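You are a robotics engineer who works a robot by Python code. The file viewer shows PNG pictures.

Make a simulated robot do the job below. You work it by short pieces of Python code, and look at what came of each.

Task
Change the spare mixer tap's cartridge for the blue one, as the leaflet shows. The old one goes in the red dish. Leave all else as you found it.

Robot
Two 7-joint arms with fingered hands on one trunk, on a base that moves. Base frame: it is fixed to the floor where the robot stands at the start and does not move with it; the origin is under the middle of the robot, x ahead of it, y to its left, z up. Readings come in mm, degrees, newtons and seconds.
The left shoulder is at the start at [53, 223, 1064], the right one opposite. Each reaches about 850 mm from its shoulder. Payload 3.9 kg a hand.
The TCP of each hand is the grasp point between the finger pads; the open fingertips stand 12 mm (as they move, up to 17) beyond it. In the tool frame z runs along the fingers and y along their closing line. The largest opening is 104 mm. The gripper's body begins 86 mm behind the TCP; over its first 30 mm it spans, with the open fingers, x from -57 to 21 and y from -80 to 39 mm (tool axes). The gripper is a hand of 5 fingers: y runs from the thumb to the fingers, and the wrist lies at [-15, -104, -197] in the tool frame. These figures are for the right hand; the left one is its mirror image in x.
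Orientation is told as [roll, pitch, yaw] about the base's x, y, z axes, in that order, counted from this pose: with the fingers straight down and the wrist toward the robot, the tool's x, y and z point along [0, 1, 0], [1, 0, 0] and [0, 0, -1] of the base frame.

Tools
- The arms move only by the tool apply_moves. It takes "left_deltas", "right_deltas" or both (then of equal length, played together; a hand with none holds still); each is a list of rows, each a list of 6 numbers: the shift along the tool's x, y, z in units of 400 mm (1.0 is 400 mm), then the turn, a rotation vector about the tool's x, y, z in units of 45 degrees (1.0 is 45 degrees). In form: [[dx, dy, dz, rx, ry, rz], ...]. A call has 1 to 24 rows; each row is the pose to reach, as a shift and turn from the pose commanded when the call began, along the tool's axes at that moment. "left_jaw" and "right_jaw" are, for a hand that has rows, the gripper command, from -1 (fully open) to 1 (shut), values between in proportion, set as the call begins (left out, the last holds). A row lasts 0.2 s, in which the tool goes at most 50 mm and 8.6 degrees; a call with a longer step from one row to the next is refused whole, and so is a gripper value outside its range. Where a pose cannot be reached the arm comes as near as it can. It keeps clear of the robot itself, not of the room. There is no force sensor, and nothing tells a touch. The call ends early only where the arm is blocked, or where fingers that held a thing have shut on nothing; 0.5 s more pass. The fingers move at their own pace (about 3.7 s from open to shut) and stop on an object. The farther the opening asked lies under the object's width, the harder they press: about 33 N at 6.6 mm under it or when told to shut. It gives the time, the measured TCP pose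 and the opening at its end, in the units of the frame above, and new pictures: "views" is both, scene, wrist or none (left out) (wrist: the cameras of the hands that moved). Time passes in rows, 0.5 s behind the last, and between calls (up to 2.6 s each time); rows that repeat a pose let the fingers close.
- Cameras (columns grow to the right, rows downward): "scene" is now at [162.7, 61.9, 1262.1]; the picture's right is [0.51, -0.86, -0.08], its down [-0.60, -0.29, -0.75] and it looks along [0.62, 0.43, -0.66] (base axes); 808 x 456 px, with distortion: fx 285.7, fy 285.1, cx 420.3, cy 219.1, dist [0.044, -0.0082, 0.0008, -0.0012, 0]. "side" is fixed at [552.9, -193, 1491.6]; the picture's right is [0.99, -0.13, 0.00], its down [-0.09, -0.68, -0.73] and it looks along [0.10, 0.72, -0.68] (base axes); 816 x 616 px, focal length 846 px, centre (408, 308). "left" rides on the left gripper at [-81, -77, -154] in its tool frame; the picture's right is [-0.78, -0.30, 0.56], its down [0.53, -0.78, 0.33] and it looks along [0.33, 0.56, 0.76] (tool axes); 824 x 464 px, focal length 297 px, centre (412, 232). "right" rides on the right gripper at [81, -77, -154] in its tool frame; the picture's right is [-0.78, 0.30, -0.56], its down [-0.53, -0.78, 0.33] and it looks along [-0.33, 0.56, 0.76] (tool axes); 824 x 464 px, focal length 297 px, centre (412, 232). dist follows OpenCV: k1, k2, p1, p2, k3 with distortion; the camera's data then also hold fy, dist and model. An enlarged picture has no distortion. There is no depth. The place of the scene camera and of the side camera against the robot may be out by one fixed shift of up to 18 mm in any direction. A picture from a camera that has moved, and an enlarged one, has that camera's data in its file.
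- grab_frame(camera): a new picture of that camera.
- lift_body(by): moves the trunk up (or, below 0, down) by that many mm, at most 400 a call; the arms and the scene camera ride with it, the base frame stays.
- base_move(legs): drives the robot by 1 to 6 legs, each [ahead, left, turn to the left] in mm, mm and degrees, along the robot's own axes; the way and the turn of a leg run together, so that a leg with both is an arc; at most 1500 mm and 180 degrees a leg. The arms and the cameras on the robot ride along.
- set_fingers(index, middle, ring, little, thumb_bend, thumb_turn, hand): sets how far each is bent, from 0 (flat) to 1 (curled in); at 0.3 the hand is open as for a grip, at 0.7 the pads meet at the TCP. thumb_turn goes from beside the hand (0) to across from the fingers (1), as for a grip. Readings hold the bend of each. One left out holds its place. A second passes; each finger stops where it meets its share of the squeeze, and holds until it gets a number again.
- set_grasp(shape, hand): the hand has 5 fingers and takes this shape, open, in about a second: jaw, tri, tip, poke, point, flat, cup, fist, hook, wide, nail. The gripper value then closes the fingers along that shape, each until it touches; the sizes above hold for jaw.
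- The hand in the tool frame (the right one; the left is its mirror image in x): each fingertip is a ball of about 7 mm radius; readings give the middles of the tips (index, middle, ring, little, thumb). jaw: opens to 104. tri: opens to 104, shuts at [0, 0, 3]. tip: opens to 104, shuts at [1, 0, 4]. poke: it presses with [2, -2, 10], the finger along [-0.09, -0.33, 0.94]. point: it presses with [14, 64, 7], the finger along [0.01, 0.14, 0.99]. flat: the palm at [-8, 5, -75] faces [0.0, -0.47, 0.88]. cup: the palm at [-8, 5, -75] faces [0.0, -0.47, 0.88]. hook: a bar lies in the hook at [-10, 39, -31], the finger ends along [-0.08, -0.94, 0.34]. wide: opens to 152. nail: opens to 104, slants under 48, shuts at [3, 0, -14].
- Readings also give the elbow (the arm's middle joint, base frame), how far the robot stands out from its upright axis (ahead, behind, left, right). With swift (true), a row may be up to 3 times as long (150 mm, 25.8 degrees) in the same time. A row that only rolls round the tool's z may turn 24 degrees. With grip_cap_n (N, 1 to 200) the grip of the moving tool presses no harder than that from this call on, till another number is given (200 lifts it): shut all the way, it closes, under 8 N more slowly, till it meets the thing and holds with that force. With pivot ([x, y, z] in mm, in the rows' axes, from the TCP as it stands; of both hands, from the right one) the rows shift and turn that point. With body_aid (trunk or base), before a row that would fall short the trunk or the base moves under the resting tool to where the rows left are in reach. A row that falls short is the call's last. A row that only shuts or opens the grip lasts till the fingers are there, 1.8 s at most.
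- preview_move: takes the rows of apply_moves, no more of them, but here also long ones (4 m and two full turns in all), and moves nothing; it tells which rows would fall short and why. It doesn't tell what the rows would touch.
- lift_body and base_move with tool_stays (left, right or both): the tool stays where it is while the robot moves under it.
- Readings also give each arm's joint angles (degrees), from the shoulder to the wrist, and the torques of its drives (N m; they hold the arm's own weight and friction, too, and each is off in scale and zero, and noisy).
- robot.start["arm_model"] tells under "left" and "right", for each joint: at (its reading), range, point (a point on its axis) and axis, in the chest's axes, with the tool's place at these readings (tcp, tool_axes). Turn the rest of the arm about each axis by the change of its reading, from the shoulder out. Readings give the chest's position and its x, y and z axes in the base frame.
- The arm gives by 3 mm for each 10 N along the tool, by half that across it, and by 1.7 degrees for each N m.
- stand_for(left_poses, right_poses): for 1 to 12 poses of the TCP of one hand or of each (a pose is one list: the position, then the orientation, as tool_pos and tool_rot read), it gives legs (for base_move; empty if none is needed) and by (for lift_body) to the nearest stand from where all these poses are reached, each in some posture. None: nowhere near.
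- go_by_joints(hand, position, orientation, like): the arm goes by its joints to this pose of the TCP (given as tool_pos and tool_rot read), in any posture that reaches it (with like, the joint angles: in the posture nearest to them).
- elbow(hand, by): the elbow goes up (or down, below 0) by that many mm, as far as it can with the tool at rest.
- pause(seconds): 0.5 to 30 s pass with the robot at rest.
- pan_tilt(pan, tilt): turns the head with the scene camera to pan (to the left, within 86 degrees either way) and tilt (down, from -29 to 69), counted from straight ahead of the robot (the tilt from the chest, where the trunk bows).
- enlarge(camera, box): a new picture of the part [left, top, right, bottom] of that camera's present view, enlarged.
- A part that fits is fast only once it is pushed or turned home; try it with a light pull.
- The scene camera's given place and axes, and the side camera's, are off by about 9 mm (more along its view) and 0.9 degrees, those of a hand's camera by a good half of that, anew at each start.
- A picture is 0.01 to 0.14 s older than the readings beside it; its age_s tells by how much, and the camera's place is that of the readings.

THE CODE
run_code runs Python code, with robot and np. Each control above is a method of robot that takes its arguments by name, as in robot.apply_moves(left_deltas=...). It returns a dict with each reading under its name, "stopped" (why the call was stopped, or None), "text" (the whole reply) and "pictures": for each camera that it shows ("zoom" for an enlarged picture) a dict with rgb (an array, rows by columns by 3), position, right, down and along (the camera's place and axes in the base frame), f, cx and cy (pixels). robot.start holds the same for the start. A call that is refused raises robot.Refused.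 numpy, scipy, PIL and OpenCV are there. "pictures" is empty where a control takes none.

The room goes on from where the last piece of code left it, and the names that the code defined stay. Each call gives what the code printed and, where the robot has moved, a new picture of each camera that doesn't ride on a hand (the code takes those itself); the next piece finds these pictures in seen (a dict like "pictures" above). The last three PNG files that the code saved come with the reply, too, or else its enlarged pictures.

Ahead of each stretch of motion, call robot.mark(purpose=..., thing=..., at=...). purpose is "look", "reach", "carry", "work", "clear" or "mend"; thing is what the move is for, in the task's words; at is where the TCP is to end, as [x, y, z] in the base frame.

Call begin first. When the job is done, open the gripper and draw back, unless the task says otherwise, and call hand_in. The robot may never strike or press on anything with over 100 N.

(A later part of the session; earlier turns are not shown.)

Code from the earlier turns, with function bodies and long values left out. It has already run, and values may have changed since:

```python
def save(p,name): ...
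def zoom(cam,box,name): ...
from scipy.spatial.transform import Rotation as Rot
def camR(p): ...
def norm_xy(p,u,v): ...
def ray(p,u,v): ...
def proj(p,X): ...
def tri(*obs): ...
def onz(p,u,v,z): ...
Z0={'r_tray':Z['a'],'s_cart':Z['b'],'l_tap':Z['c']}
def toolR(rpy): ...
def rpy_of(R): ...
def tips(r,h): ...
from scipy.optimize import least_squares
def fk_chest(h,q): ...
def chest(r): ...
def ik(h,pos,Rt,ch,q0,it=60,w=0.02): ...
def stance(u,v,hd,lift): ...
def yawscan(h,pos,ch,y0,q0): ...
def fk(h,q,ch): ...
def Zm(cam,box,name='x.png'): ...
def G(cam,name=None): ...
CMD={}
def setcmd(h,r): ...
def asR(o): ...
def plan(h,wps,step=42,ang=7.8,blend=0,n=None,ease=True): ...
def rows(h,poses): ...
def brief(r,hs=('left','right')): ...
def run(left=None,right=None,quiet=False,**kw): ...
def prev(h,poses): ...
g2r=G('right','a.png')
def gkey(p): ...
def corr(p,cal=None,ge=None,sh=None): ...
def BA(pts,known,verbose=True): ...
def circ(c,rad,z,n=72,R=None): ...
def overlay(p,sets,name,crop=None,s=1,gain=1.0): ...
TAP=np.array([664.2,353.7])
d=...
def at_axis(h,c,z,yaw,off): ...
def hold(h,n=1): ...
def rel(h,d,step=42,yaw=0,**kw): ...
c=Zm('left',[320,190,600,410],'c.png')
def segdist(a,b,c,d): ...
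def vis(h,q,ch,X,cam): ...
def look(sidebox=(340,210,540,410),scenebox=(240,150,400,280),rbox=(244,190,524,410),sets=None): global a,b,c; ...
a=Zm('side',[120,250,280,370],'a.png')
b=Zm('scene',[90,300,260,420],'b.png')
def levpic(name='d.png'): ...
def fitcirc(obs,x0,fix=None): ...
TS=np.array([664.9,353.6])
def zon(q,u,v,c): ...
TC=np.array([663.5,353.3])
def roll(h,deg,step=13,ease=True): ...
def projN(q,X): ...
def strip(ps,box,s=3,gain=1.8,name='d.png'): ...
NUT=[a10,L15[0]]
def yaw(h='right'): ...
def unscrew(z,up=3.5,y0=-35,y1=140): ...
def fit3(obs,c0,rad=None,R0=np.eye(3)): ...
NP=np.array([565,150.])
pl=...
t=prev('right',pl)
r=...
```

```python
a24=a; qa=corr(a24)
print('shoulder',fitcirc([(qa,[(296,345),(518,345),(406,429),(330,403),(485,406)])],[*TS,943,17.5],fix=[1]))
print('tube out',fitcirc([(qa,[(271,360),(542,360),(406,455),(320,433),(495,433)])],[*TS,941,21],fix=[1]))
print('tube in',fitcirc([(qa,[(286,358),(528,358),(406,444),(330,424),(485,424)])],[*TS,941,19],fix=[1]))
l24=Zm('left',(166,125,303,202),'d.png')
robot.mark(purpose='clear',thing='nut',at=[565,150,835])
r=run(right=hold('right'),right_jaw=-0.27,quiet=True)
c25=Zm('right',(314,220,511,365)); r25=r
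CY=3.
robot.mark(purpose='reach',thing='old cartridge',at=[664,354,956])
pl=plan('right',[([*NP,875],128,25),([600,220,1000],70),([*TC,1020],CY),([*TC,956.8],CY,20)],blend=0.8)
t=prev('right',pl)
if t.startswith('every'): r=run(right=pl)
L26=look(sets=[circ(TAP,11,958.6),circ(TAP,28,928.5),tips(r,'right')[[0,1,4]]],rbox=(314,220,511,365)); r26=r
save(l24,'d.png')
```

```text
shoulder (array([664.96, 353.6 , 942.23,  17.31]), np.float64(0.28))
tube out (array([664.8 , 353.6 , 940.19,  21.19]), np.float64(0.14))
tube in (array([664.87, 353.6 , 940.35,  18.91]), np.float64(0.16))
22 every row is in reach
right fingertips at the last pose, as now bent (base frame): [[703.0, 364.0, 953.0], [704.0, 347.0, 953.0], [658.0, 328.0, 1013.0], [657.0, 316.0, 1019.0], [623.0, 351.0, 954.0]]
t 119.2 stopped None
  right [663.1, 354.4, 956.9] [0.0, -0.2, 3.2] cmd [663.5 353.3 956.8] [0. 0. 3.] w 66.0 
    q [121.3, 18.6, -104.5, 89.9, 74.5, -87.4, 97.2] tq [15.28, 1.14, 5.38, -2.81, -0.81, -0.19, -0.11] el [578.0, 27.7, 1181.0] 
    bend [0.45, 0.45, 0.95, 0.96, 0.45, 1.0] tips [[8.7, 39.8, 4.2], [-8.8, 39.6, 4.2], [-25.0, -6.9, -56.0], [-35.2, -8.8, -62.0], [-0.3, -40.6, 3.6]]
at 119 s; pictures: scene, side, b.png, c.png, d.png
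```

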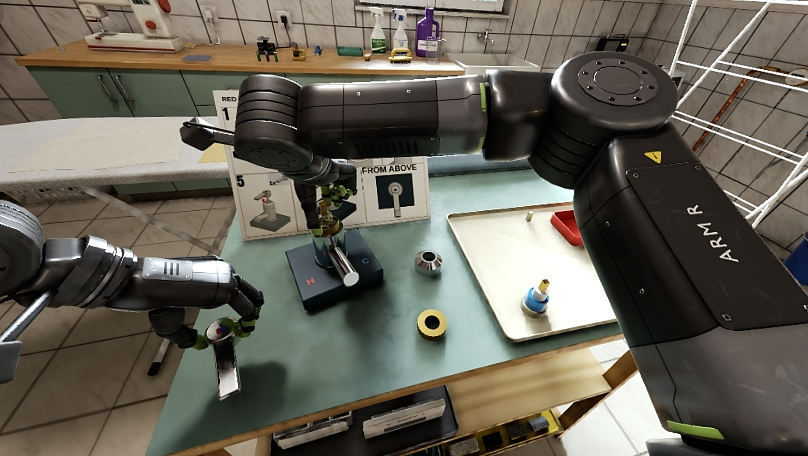

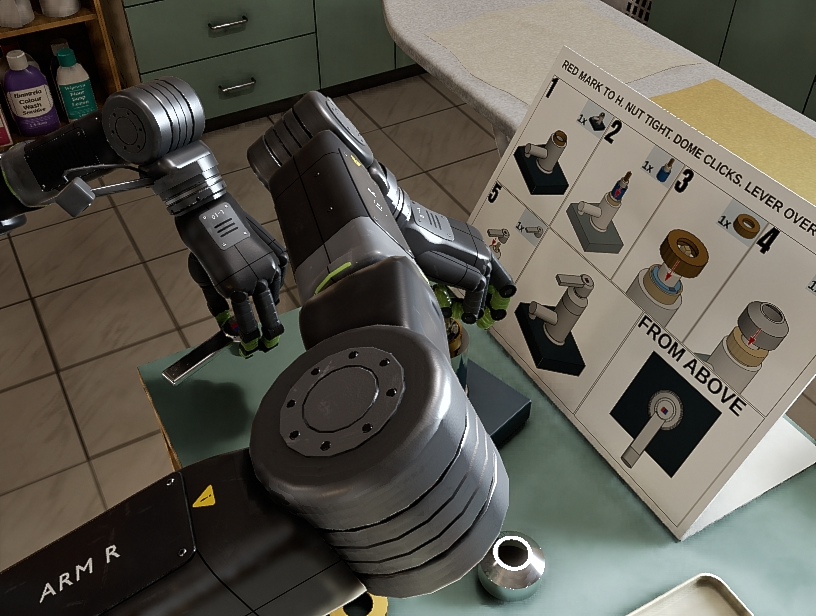

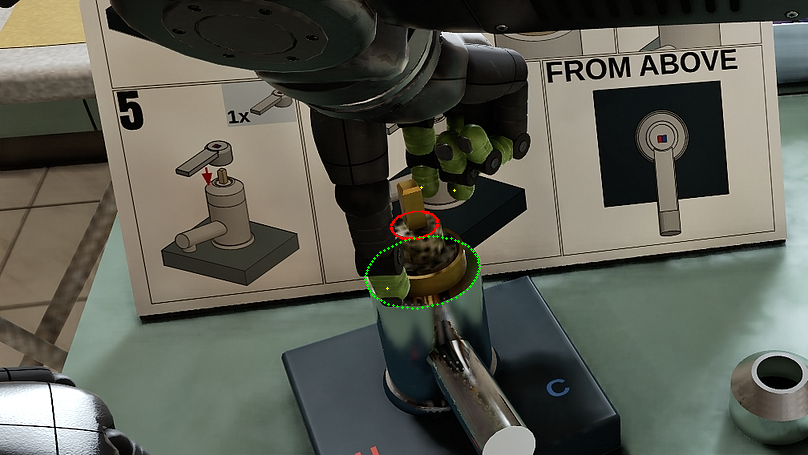

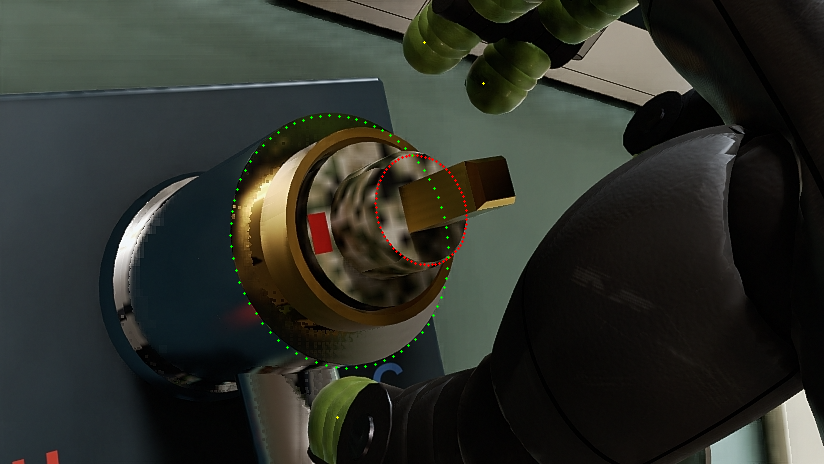

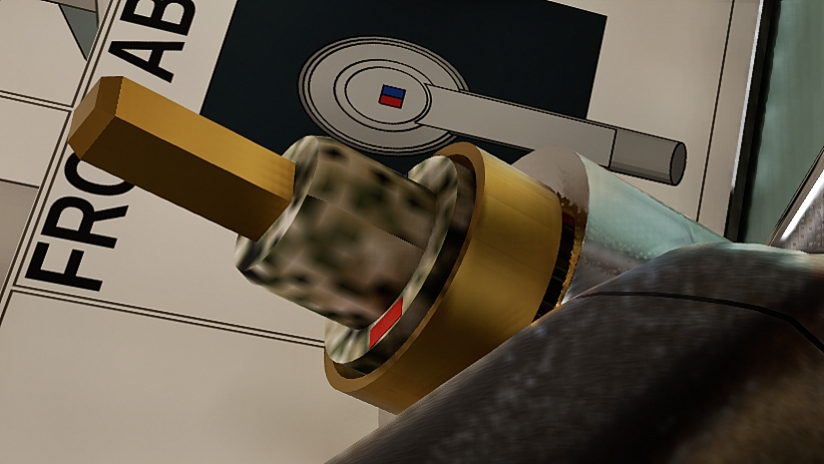

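```python
def look4(sets=None,rbox=(314,220,511,365),lbox=(130,90,330,203),scenebox=(260,175,395,251)):
    global b,c,d
    b=Zm('scene',scenebox,'b.png');c=Zm('right',rbox,'c.png');d=Zm('left',lbox,'d.png')
    if sets is not None:
        for p,n in((b,'b.png'),(c,'c.png'),(d,'d.png')): overlay(p,sets,n)
    return b,c,d
r=run(right=[(np.array([663.9,353.3,955.6]),CMD['right'][1])]*8,right_jaw=1,grip_cap_n=18)
L27=look4(); r27=r; CART_CMD=CMD['right'][0].copy()
```

```text
t 121.2 stopped None
  right [665.2, 354.2, 955.6] [0.0, -0.2, 3.2] cmd [663.9 353.3 955.6] [0. 0. 3.] w 15.1 
    q [121.2, 18.6, -104.6, 89.8, 74.4, -87.3, 97.2] tq [15.74, 0.47, 5.61, -2.15, -0.4, -0.23, -0.05] el [578.7, 29.4, 1181.5] 
    bend [0.63, 0.65, 0.95, 0.96, 0.63, 1.0] tips [[8.9, 14.2, 4.4], [-8.1, 13.1, 4.1], [-25.0, -6.9, -56.0], [-35.2, -8.8, -62.0], [-0.1, -18.5, 2.6]]
at 121 s; pictures: scene, side, b.png, c.png, d.png
```

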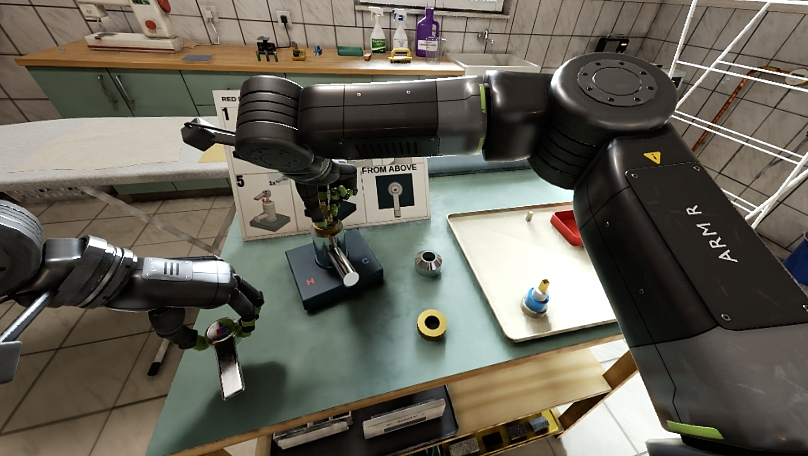

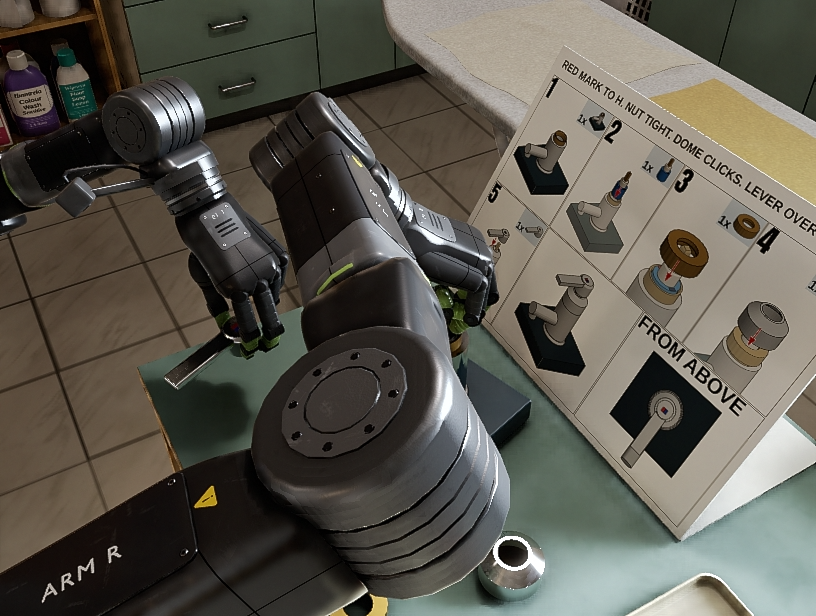

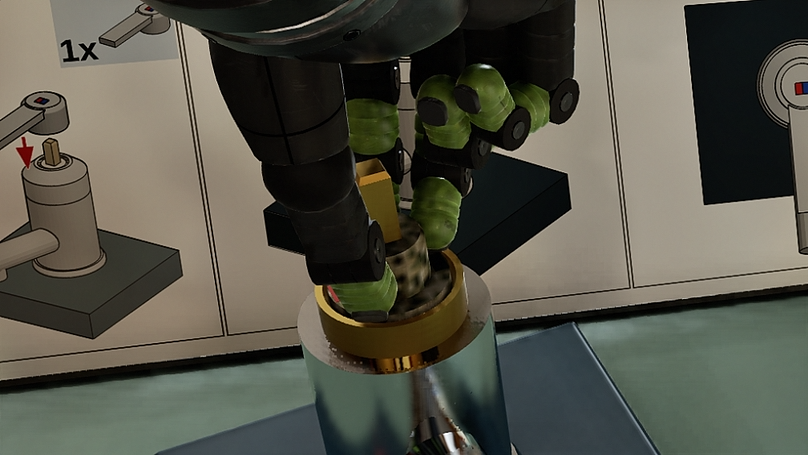

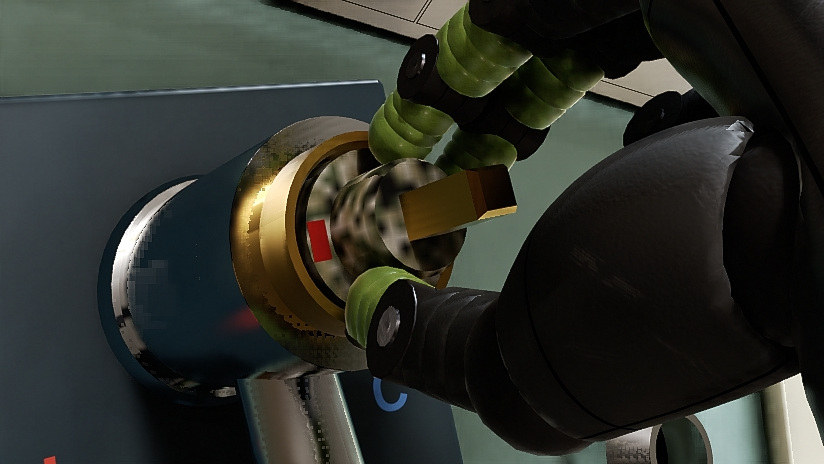

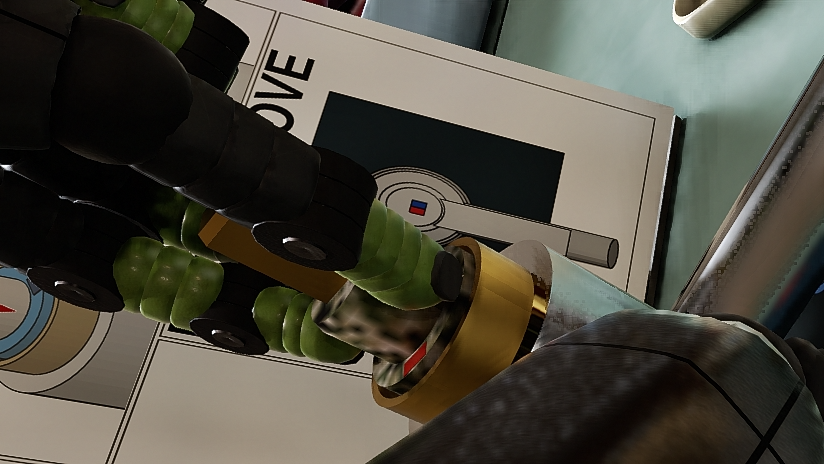

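```python
robot.mark(purpose='carry',thing='old cartridge',at=[664,354,1018])
r=run(right=plan('right',[([664.8,353.4,966],CY,5),([664.8,353.4,1018],CY,12)]))
L28=look4(); r28=r
```

```text
t 123.3 stopped None
  right [665.9, 355.6, 1019.2] [-0.1, -0.2, 3.2] cmd [ 664.8  353.4 1018. ] [0. 0. 3.] w 13.6 
    q [125.4, 17.9, -100.3, 84.9, 78.3, -91.8, 91.0] tq [15.91, 0.5, 5.47, -3.48, -0.83, -0.17, -0.08] el [566.5, 27.3, 1206.7] 
    bend [0.64, 0.67, 1.0, 1.0, 0.62, 1.0] tips [[10.0, 13.7, 4.9], [-8.0, 12.3, 3.4], [-24.6, -5.0, -64.7], [-36.8, -5.0, -71.3], [0.1, -18.6, 2.9]]
at 123 s; pictures: scene, side, b.png, c.png, d.png
```

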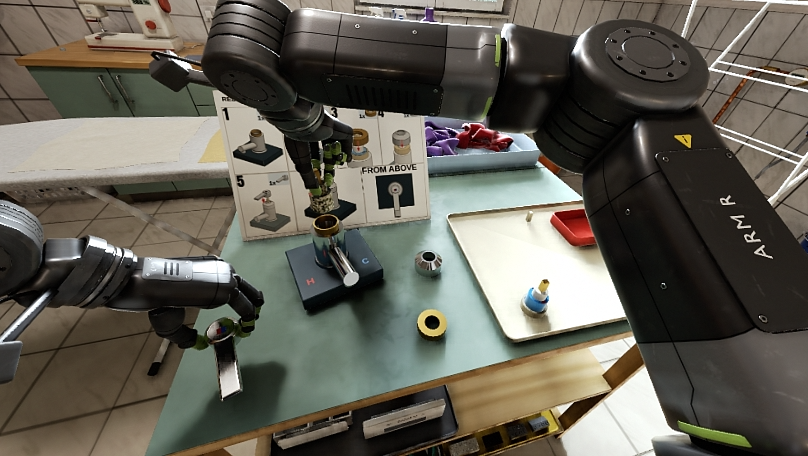

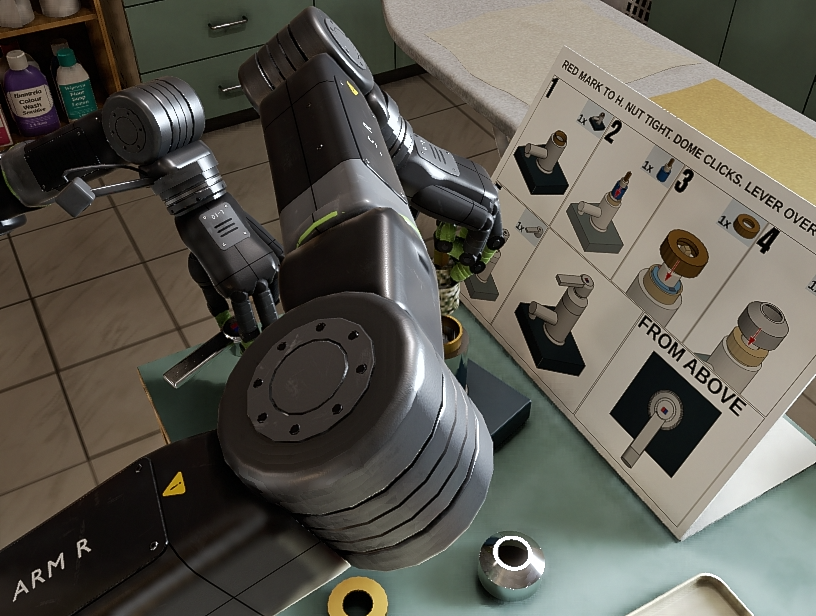

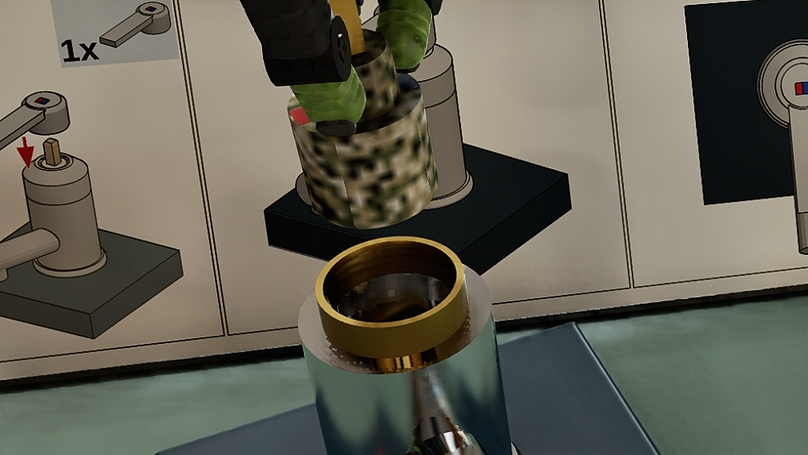

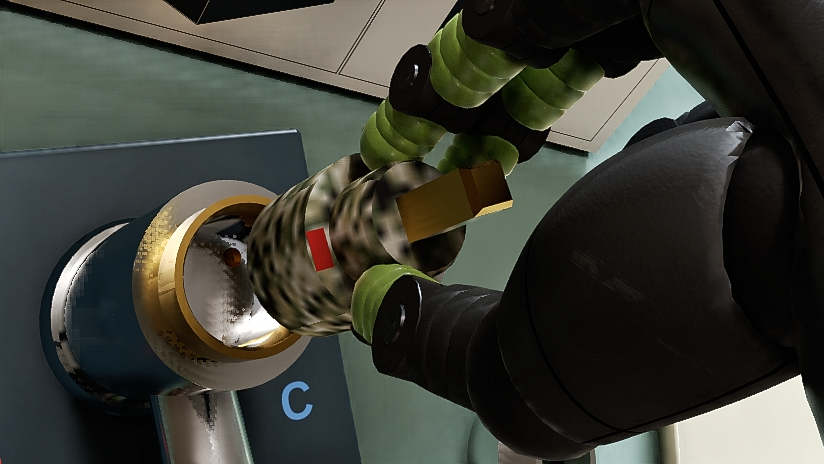

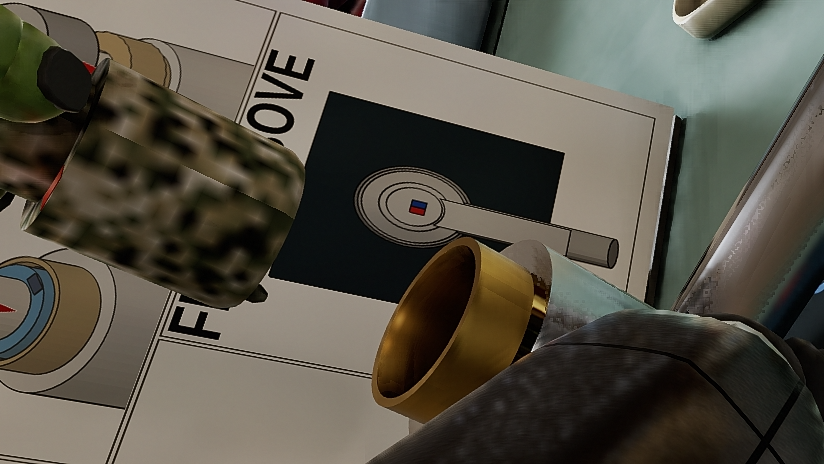

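```python
cc=[664.5,354]
sets=[circ(cc,17.4,1005.5),circ(cc,17.4,972),circ(cc,16,969.5),circ(TAP,21.2,940.2)]
overlay(b,sets,'b.png');overlay(d,sets,'d.png',gain=1.6)
print('pin',zon(corr(d),267,297,[668,363]))
q=corr(Z0['s_tray2'])
for uv in[(394,161),(505,146),(327,93)]: print('bottom',onz(q,*uv,823).round(0))
for z in (845,850,855): print(z,[onz(q,*uv,z).round(0) for uv in[(333,63),(446,51),(524,120),(400,137)]])
print(tri((q,336,64),(corr(g2r),531,413),(corr(Z0['r_tray']),457,207)))
```

```text
pin [668.26 364.19 966.49]
bottom [ 821. -168.  823.]
bottom [ 858. -272.  823.]
bottom [ 902. -133.  823.]
845 [array([ 918., -135.,  845.]), array([ 959., -247.,  845.]), array([ 868., -281.,  845.]), array([ 825., -166.,  845.])]
850 [array([ 911., -131.,  850.]), array([ 952., -243.,  850.]), array([ 861., -275.,  850.]), array([ 819., -162.,  850.])]
855 [array([ 903., -128.,  855.]), array([ 944., -238.,  855.]), array([ 855., -270.,  855.]), array([ 813., -158.,  855.])]
(array([ 892.8, -125.3,  860.9]), [0.6, 0.3, 0.3])
at 123 s; pictures: b.png, d.png
```

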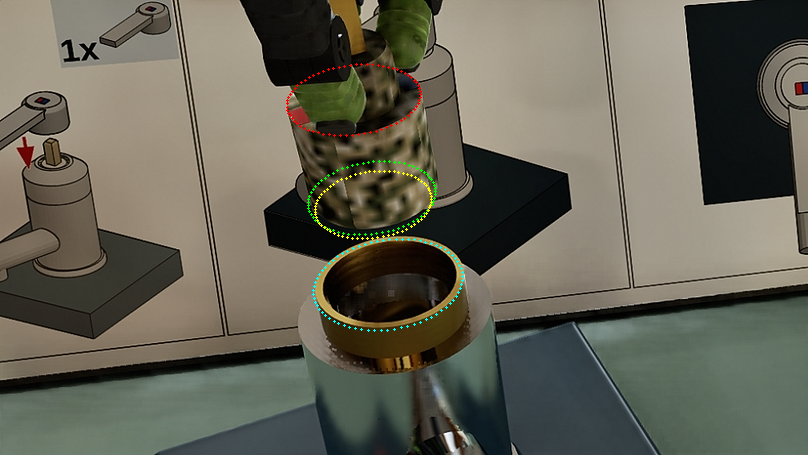

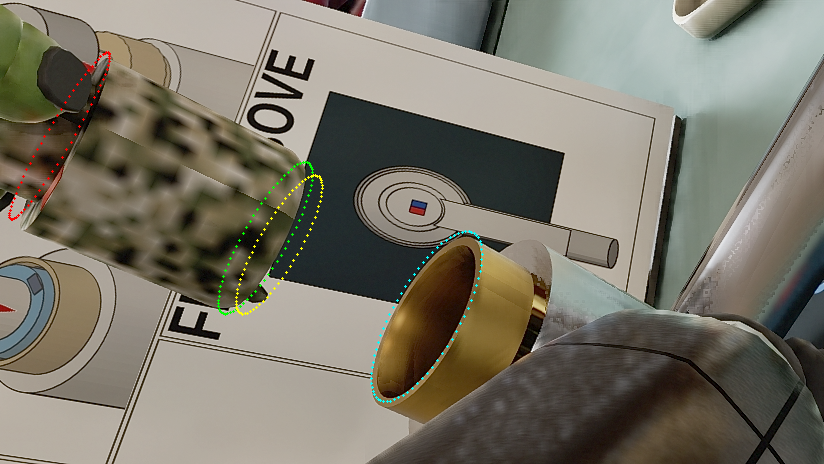

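```python
DI=np.array([872,-196.])
robot.mark(purpose='carry',thing='old cartridge',at=[872,-196,878])
pl=plan('right',[([800,0,1000],20),([*DI,945],30),([*DI,895],30,25),([*DI,879],30,8)],blend=0.9)
t=prev('right',pl)
if t.startswith('every'): r=run(right=pl)
L29=look(sidebox=(372,270,508,372),scenebox=(500,170,680,271),rbox=(284,190,541,390)); r29=r
```

```text
20 every row is in reach
right fingertips at the last pose, as now bent (base frame): [[878.0, -181.0, 874.0], [886.0, -197.0, 876.0], [880.0, -220.0, 945.0], [886.0, -230.0, 950.0], [857.0, -206.0, 876.0]]
t 128.4 stopped None
  right [872.3, -196.4, 877.8] [0.3, 0.1, 29.9] cmd [ 872. -196.  879.] [ 0.  0. 30.] w 14.1 
    q [107.9, 84.6, -98.1, 65.6, 103.8, -56.7, -22.7] tq [8.05, -2.12, 6.22, -0.46, 0.21, 0.68, -0.03] el [486.6, -297.0, 1068.1] 
    bend [0.64, 0.67, 1.0, 1.0, 0.62, 1.0] tips [[8.7, 13.0, 4.4], [-9.1, 12.0, 2.4], [-25.0, -3.7, -65.5], [-36.8, -5.0, -71.3], [-0.2, -17.7, 2.7]]
at 128 s; pictures: scene, side, a.png, b.png, c.png
```

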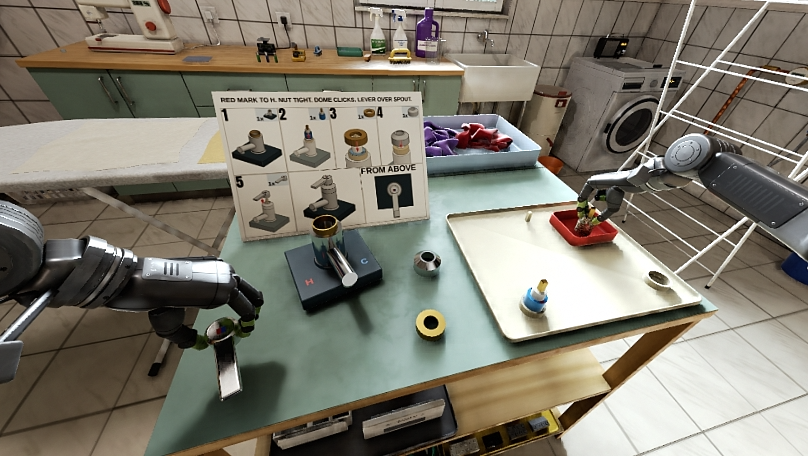

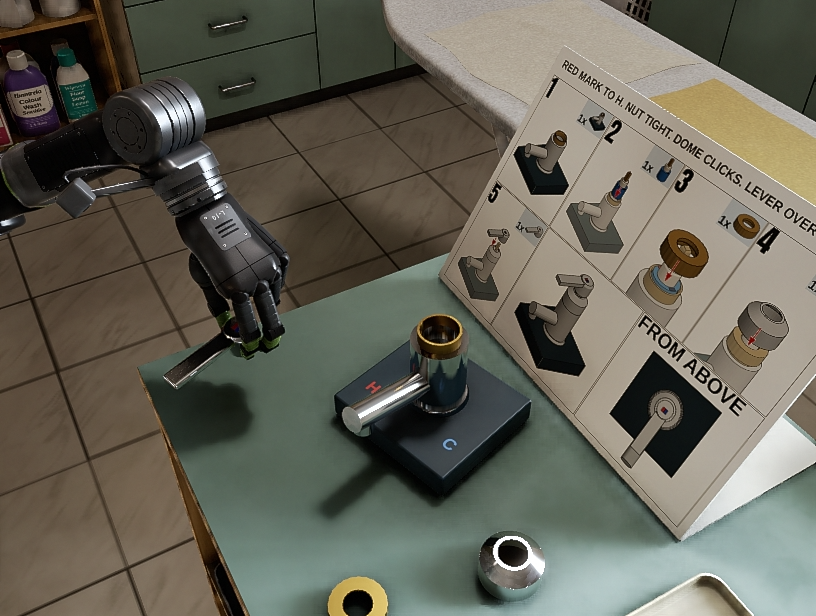

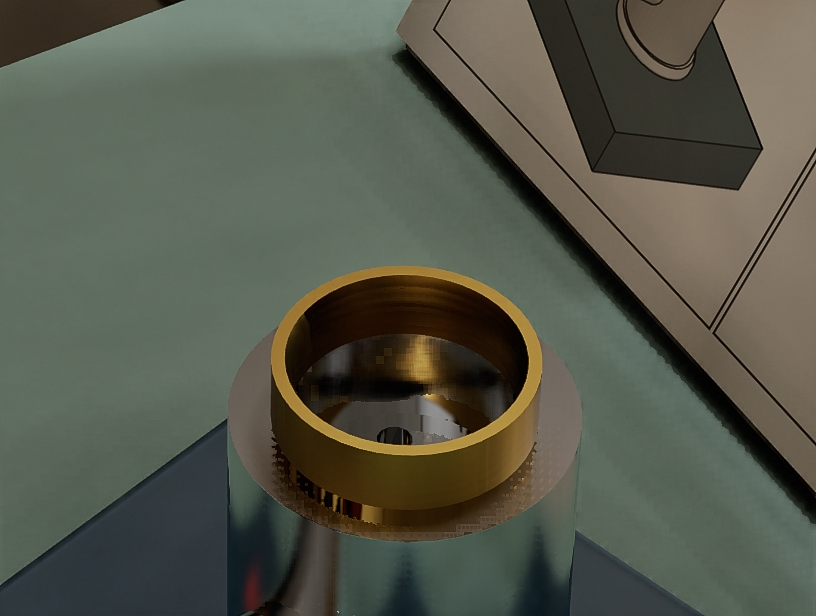

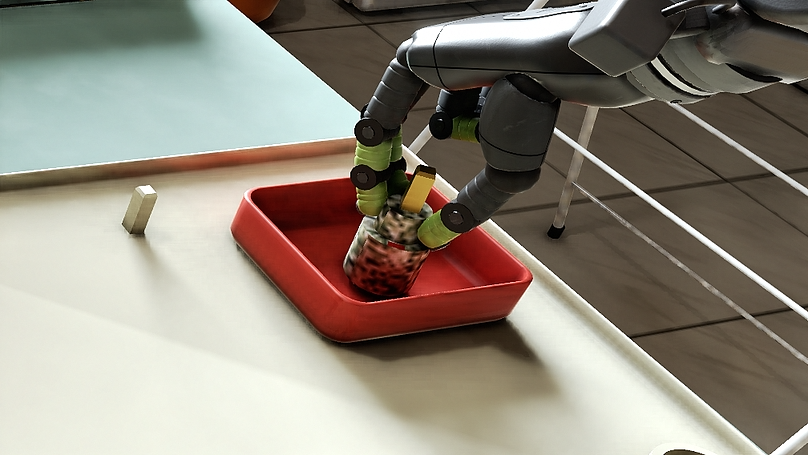

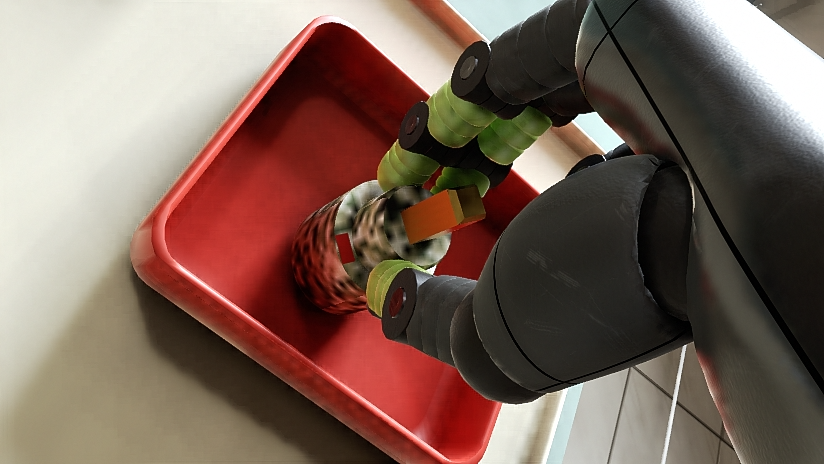

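```python
def sqyaw(q,uvs,z):
    X=np.array([onz(q,*uv,z) for uv in uvs]); m=X.mean(0); an=np.arctan2(X[:,1]-m[1],X[:,0]-m[0])
    return m.round(2),round(np.degrees(np.angle(np.exp(4j*an).mean()*-1))/4,2),np.linalg.norm(X-m,axis=1).round(2)
print(sqyaw(corr(Z0['r_cart2']),[(430,294),(455,336),(426,375),(402,336)],898.5))
print('hole',onz(corr(a),395,438,910.2)-[*TS,0])
NC=np.array([631.2,-36.7]); PY=CY+73.3
robot.mark(purpose='clear',thing='old cartridge',at=[872,-196,950])
r=run(right=hold('right'),right_jaw=0.0,quiet=True)
robot.mark(purpose='reach',thing='blue cartridge',at=[631,-37,874])
pn=at_axis('right',NC,935,PY,(0,-1.3))
pl=plan('right',[([*DI,955],30,28),(pn+[0,0,20],PY),(pn,PY,20)],blend=0.8)
t=prev('right',pl)
if t.startswith('every'): r=run(right=pl)
r30=r
L30=look(scenebox=(470,190,700,330),rbox=(314,220,511,365),sets=[circ(NC,17.4,860.1),circ(NC,11,876.6),tips(r,'right')[[0,1,4]],[[*NC,900.4]]])
```

```text
(array([631.21, -36.66, 898.5 ]), np.float64(20.05), array([6.7 , 6.34, 6.39, 6.14]))
hole [7.85921362e-01 1.21716064e+01 9.10200000e+02]
12 every row is in reach
right fingertips at the last pose, as now bent (base frame): [[631.0, -1.0, 931.0], [648.0, -5.0, 931.0], [654.0, -49.0, 991.0], [666.0, -52.0, 997.0], [623.0, -68.0, 932.0]]
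t 133.0 stopped None
  right [631.7, -35.4, 935.2] [-0.1, -0.1, 76.1] cmd [631.5 -35.4 935. ] [ 0.   0.  76.3] w 52.3 
    q [116.7, 100.5, -91.9, 118.1, 111.7, -72.5, -28.0] tq [4.2, -3.96, 6.04, -1.22, 0.46, 0.43, -0.04] el [410.8, -343.5, 1049.4] 
    bend [0.5, 0.5, 0.95, 0.96, 0.5, 1.0] tips [[8.9, 32.4, 3.9], [-8.4, 33.5, 3.7], [-24.7, -6.7, -55.6], [-37.1, -8.2, -62.1], [-0.6, -34.4, 3.3]]
at 133 s; pictures: scene, side, a.png, b.png, c.png
```

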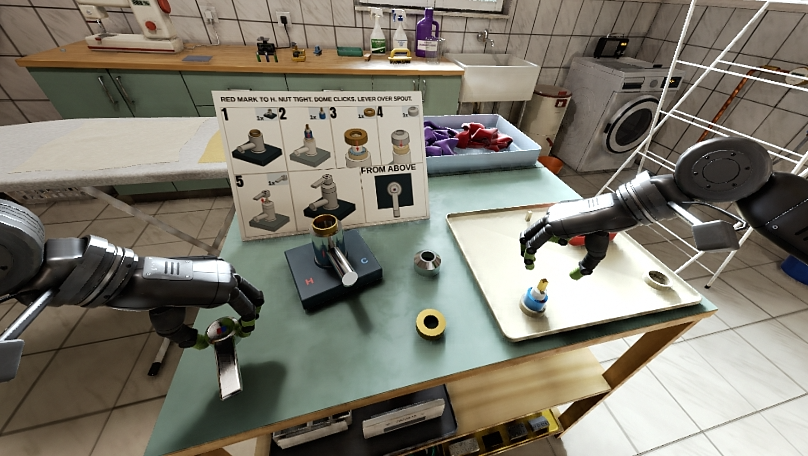

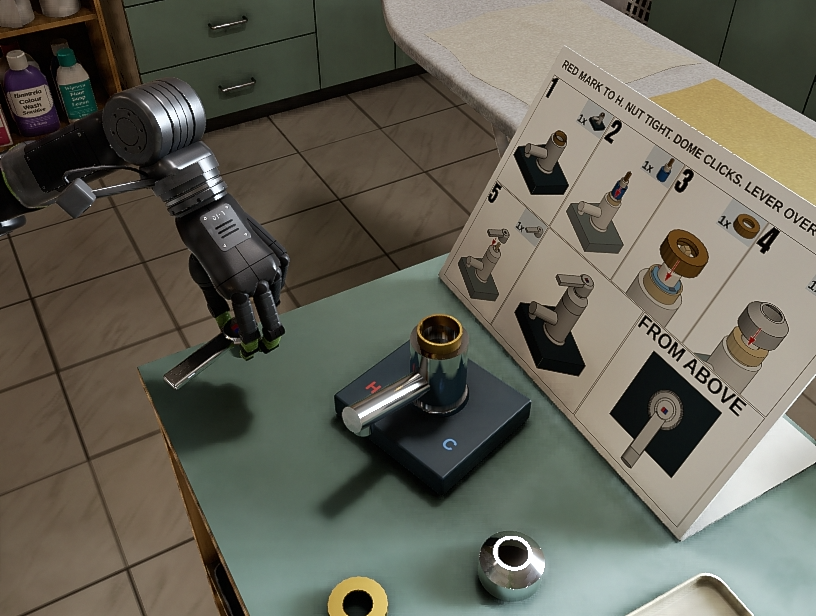

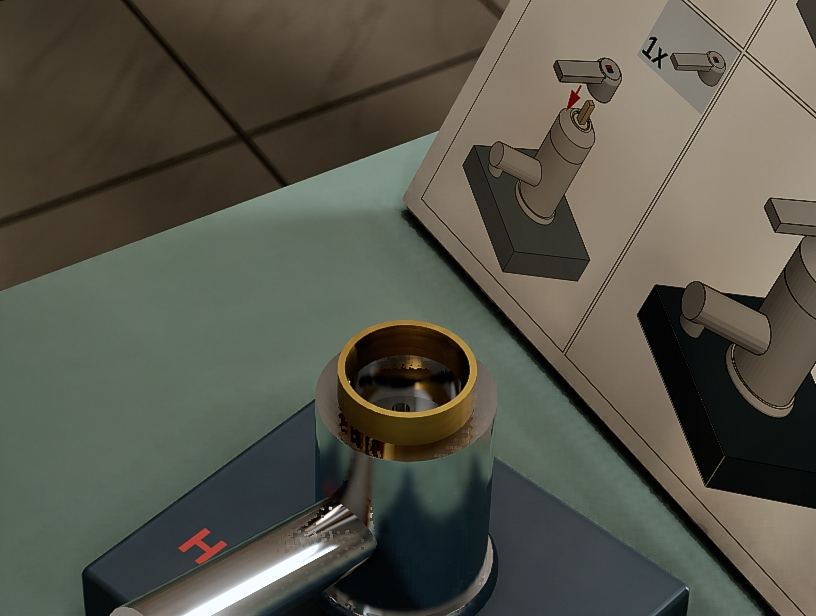

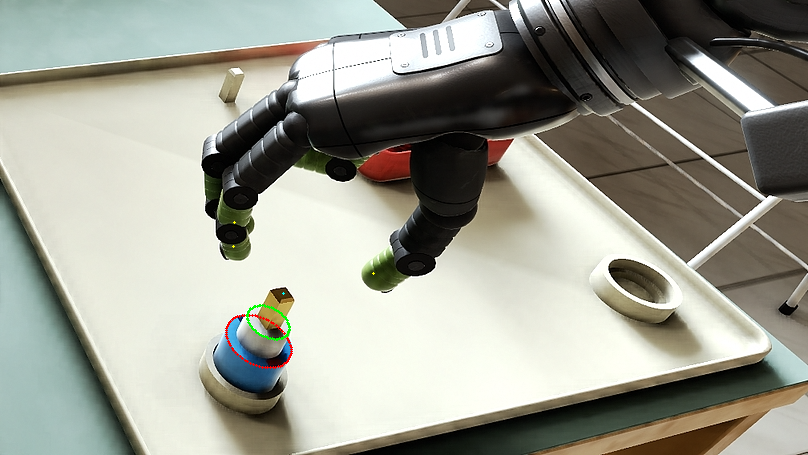

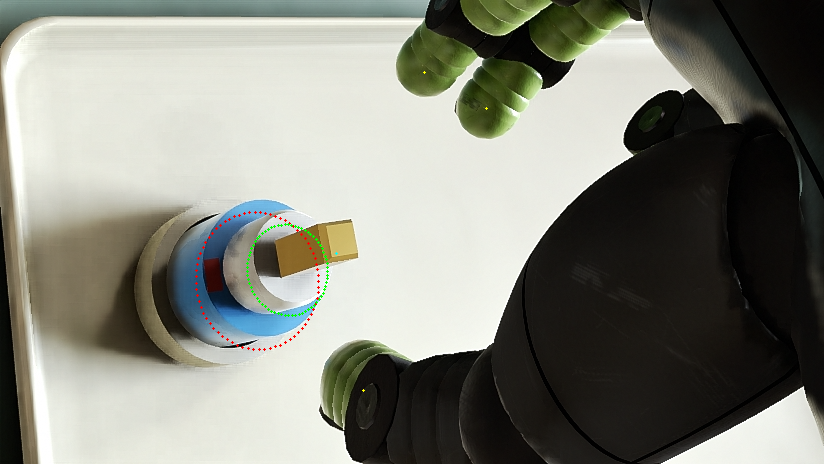

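```python
def totool(r,X,h='right'): return (toolR(r[h+'_tool_rot']).T@(np.array(X)-r[h+'_tool_pos'])).round(2)
X=onz(corr(c),341.5,238,900.4); print('new',X.round(1),totool(r30,X))
print(tri((corr(c),341.5,238),(corr(b),284,293.5)),tri((corr(c),341.5,238),(corr(Z0['r_cart2']),434,338)))
print(fitcirc([(corr(c),[(203,268),(262,200),(265,337),(216,222),(218,308),(300,325)])],[*NC,860.1,17.4],fix=[2]))
X=onz(corr(L26[2]),502,177,982.3); print('old before',X.round(1),totool(r26,X))
X=onz(corr(L27[1]),498,187,982.3); print('old gripped',X.round(1),totool(r27,X))
strip([c],(120,180,380,380),4,1.0,'a.png'); strip([L26[2],L27[1]],(290,120,530,320),3,1.6,'b.png')
```

```text
new [632.2 -33.  900.4] [ 0.17  2.42 34.8 ]
(array([628.6, -34.9, 904.9]), [1.1, 1.1]) (array([629. , -34.6, 905.5]), [0.5, 0.5])
(array([632.75, -33.02, 860.1 ,  17.64]), np.float64(0.38))
old before [666.  352.8 982.3] [ -1.73   2.85 -25.39]
old gripped [662.9 353.9 982.3] [ -0.12  -2.2  -26.71]
at 133 s; pictures: a.png, b.png
```

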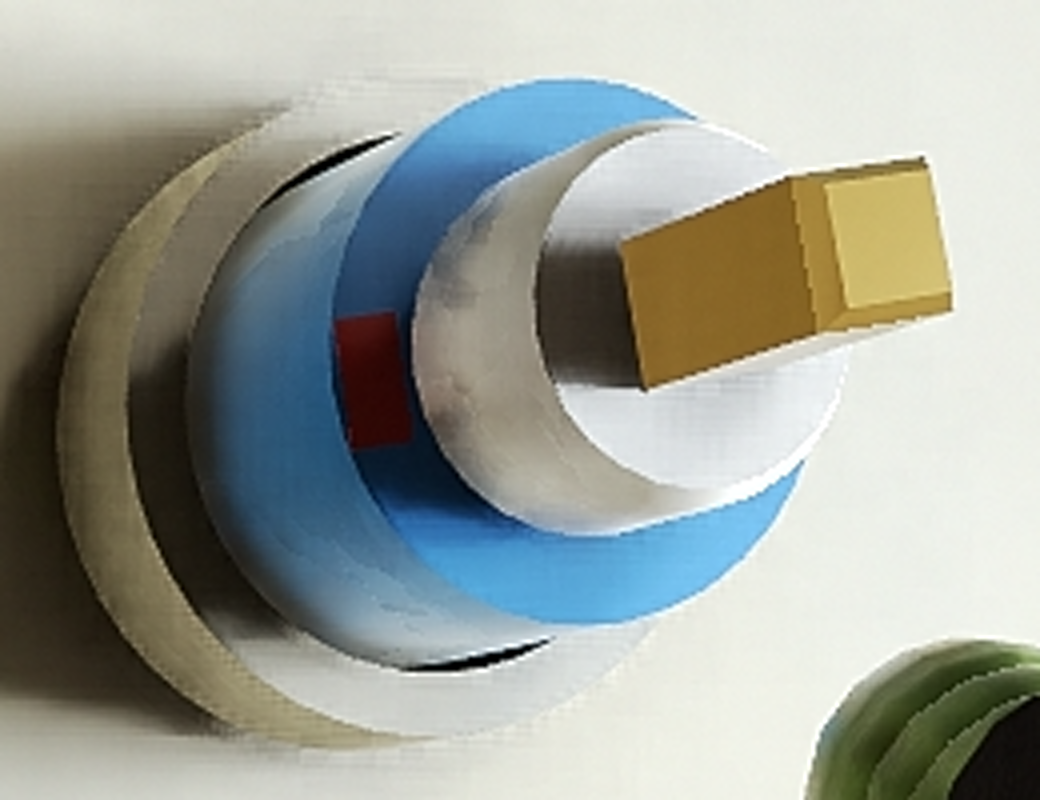

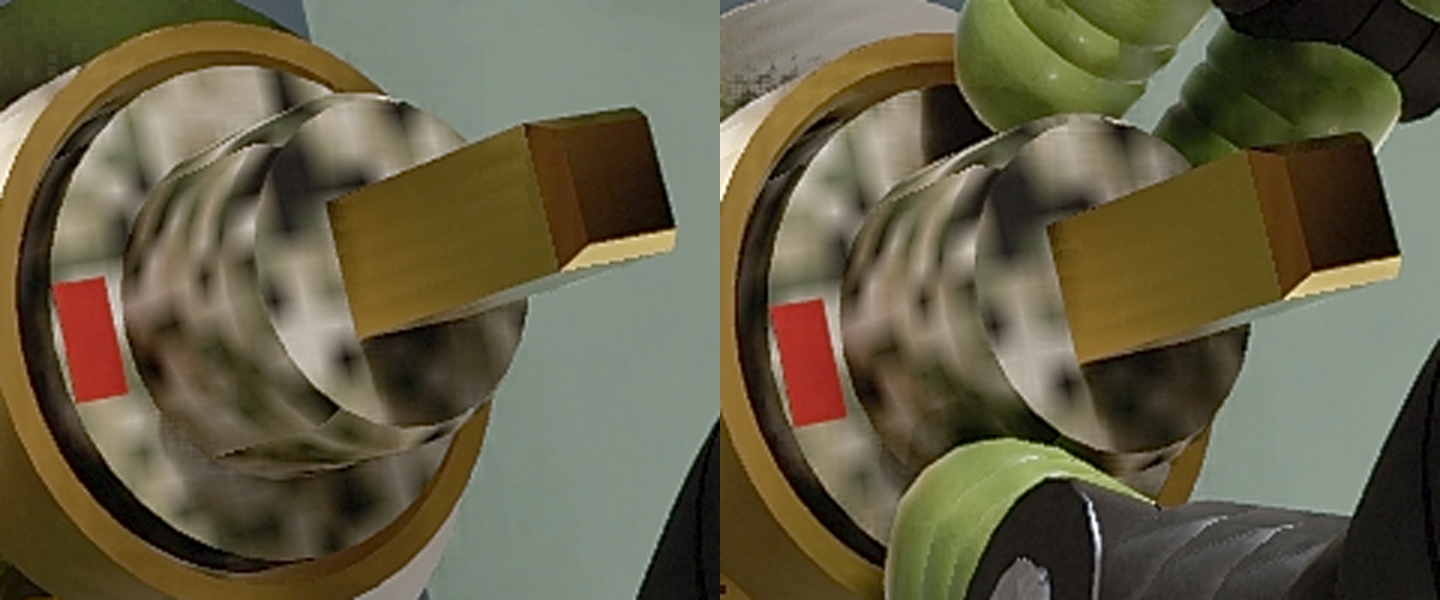

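```python
print(sqyaw(corr(c),[(120+825/4,180+184/4),(120+925/4,180+172/4),(120+948/4,180+292/4),(120+849/4,180+307/4)],900.4))
r=run(right=plan('right',[([631.8,-32.2,875],75.5)],step=20),right_jaw=0.2)
r31=r; NC=np.array([632,-33.4])
b=Zm('scene',(475,250,610,326));c=Zm('right',(314,220,511,365))
sets=[circ(NC,17.4,860.1),circ(NC,11,876.6),tips(r,'right')[[0,1,4]],[[*NC,900.4]]]
overlay(b,sets,'b.png');overlay(c,sets,'c.png');
```

```text
(array([632.32, -33.31, 900.4 ]), np.float64(20.49), array([4.92, 4.78, 4.88, 4.77]))
t 134.3 stopped None
  right [631.0, -31.5, 875.6] [0.1, -0.1, 75.6] cmd [631.8 -32.2 875. ] [ 0.   0.  75.5] w 40.7 
    q [110.5, 101.8, -98.0, 119.7, 108.1, -61.8, -31.5] tq [3.15, -1.97, 5.68, -0.62, 0.34, 0.57, -0.12] el [401.5, -345.7, 1051.1] 
    bend [0.53, 0.54, 0.95, 0.96, 0.54, 1.0] tips [[8.7, 28.4, 4.1], [-8.6, 28.4, 4.4], [-24.7, -6.7, -55.6], [-36.0, -9.4, -62.0], [-0.7, -28.9, 3.3]]
at 134 s; pictures: scene, side, x.png, b.png, c.png
```

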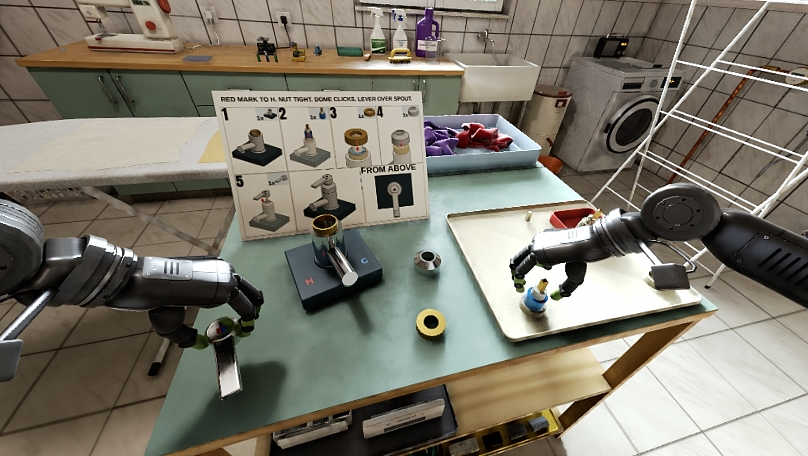

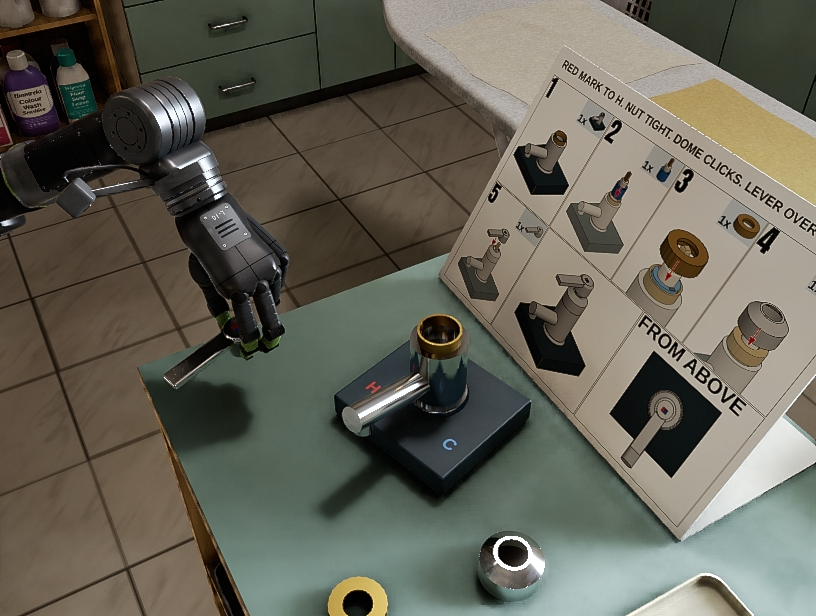

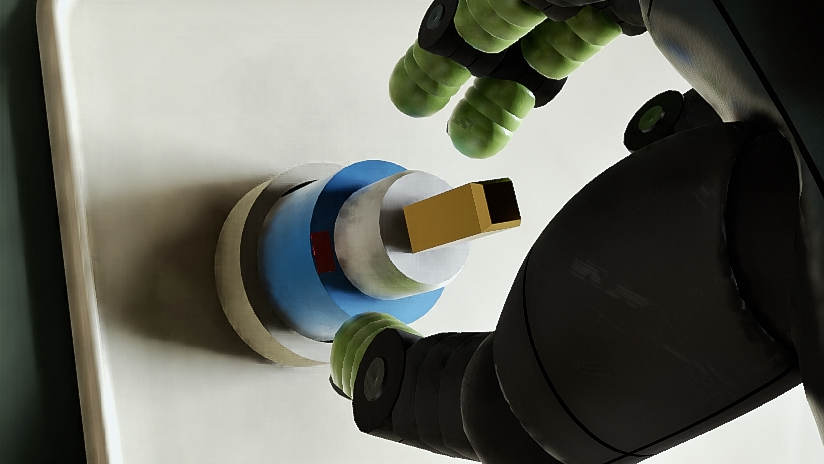

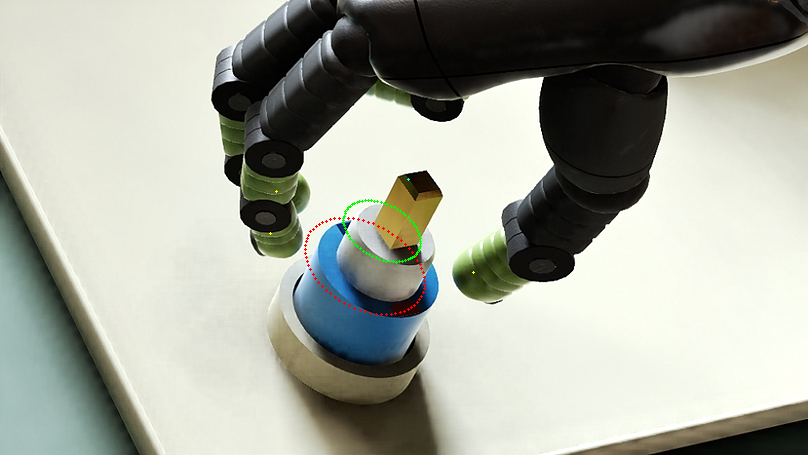

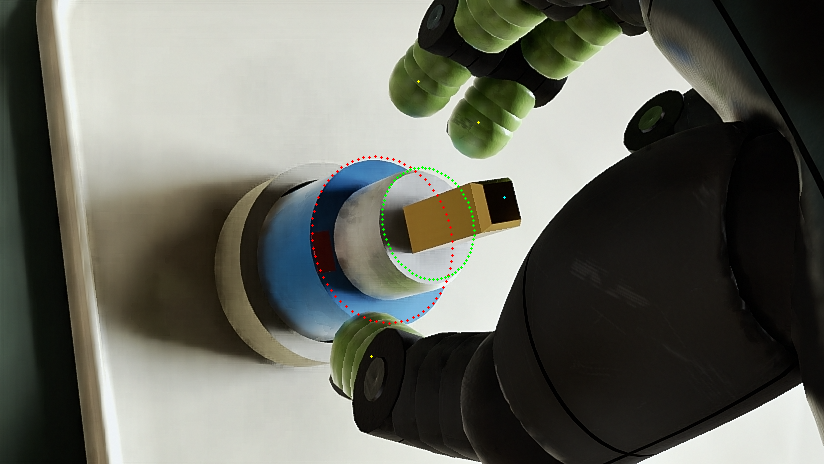

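```python
r=run(right=[(np.array([633.3,-33.4,873.4]),CMD['right'][1])]*5,right_jaw=1,grip_cap_n=16)
c32=Zm('right',(314,220,511,365),'a.png'); r32=r
robot.mark(purpose='carry',thing='blue cartridge',at=[664,354,956])
if 8<r['right_gripper_width']<22:
    r=run(right=plan('right',[([633.3,-33.4,885],75.5,6),([633.3,-33.4,925],75.5,16)]))
b=Zm('scene',(455,215,655,328),'b.png');c=Zm('right',(314,220,511,365),'c.png'); r33=r; c33=c
```

```text
t 135.7 stopped None
  right [633.6, -33.9, 872.8] [0.1, -0.2, 75.6] cmd [633.3 -33.4 873.4] [ 0.   0.  75.5] w 15.9 
    q [110.3, 101.9, -98.2, 119.4, 108.2, -61.6, -32.0] tq [3.5, -2.25, 6.24, -0.26, 0.28, 0.51, -0.04] el [401.5, -345.7, 1051.1] 
    bend [0.65, 0.66, 0.97, 0.98, 0.62, 1.0] tips [[9.4, 12.8, 4.0], [-9.4, 12.3, 4.2], [-25.7, -6.9, -57.6], [-36.3, -8.4, -64.7], [0.0, -17.5, 2.7]]
t 137.4 stopped None
  right [633.2, -32.2, 926.3] [0.1, -0.2, 75.6] cmd [633.3 -33.4 925. ] [ 0.   0.  75.5] w 13.7 
    q [112.9, 100.4, -90.5, 118.3, 111.2, -70.1, -28.2] tq [4.24, -3.45, 6.07, -1.49, 0.44, 0.46, -0.07] el [407.8, -342.7, 1053.0] 
    bend [0.64, 0.67, 1.0, 1.0, 0.62, 1.0] tips [[10.6, 13.5, 3.3], [-9.4, 12.3, 4.2], [-25.5, -4.0, -66.6], [-37.3, -5.3, -70.8], [-0.5, -16.4, 2.2]]
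at 137 s; pictures: scene, side, a.png, b.png, c.png
```

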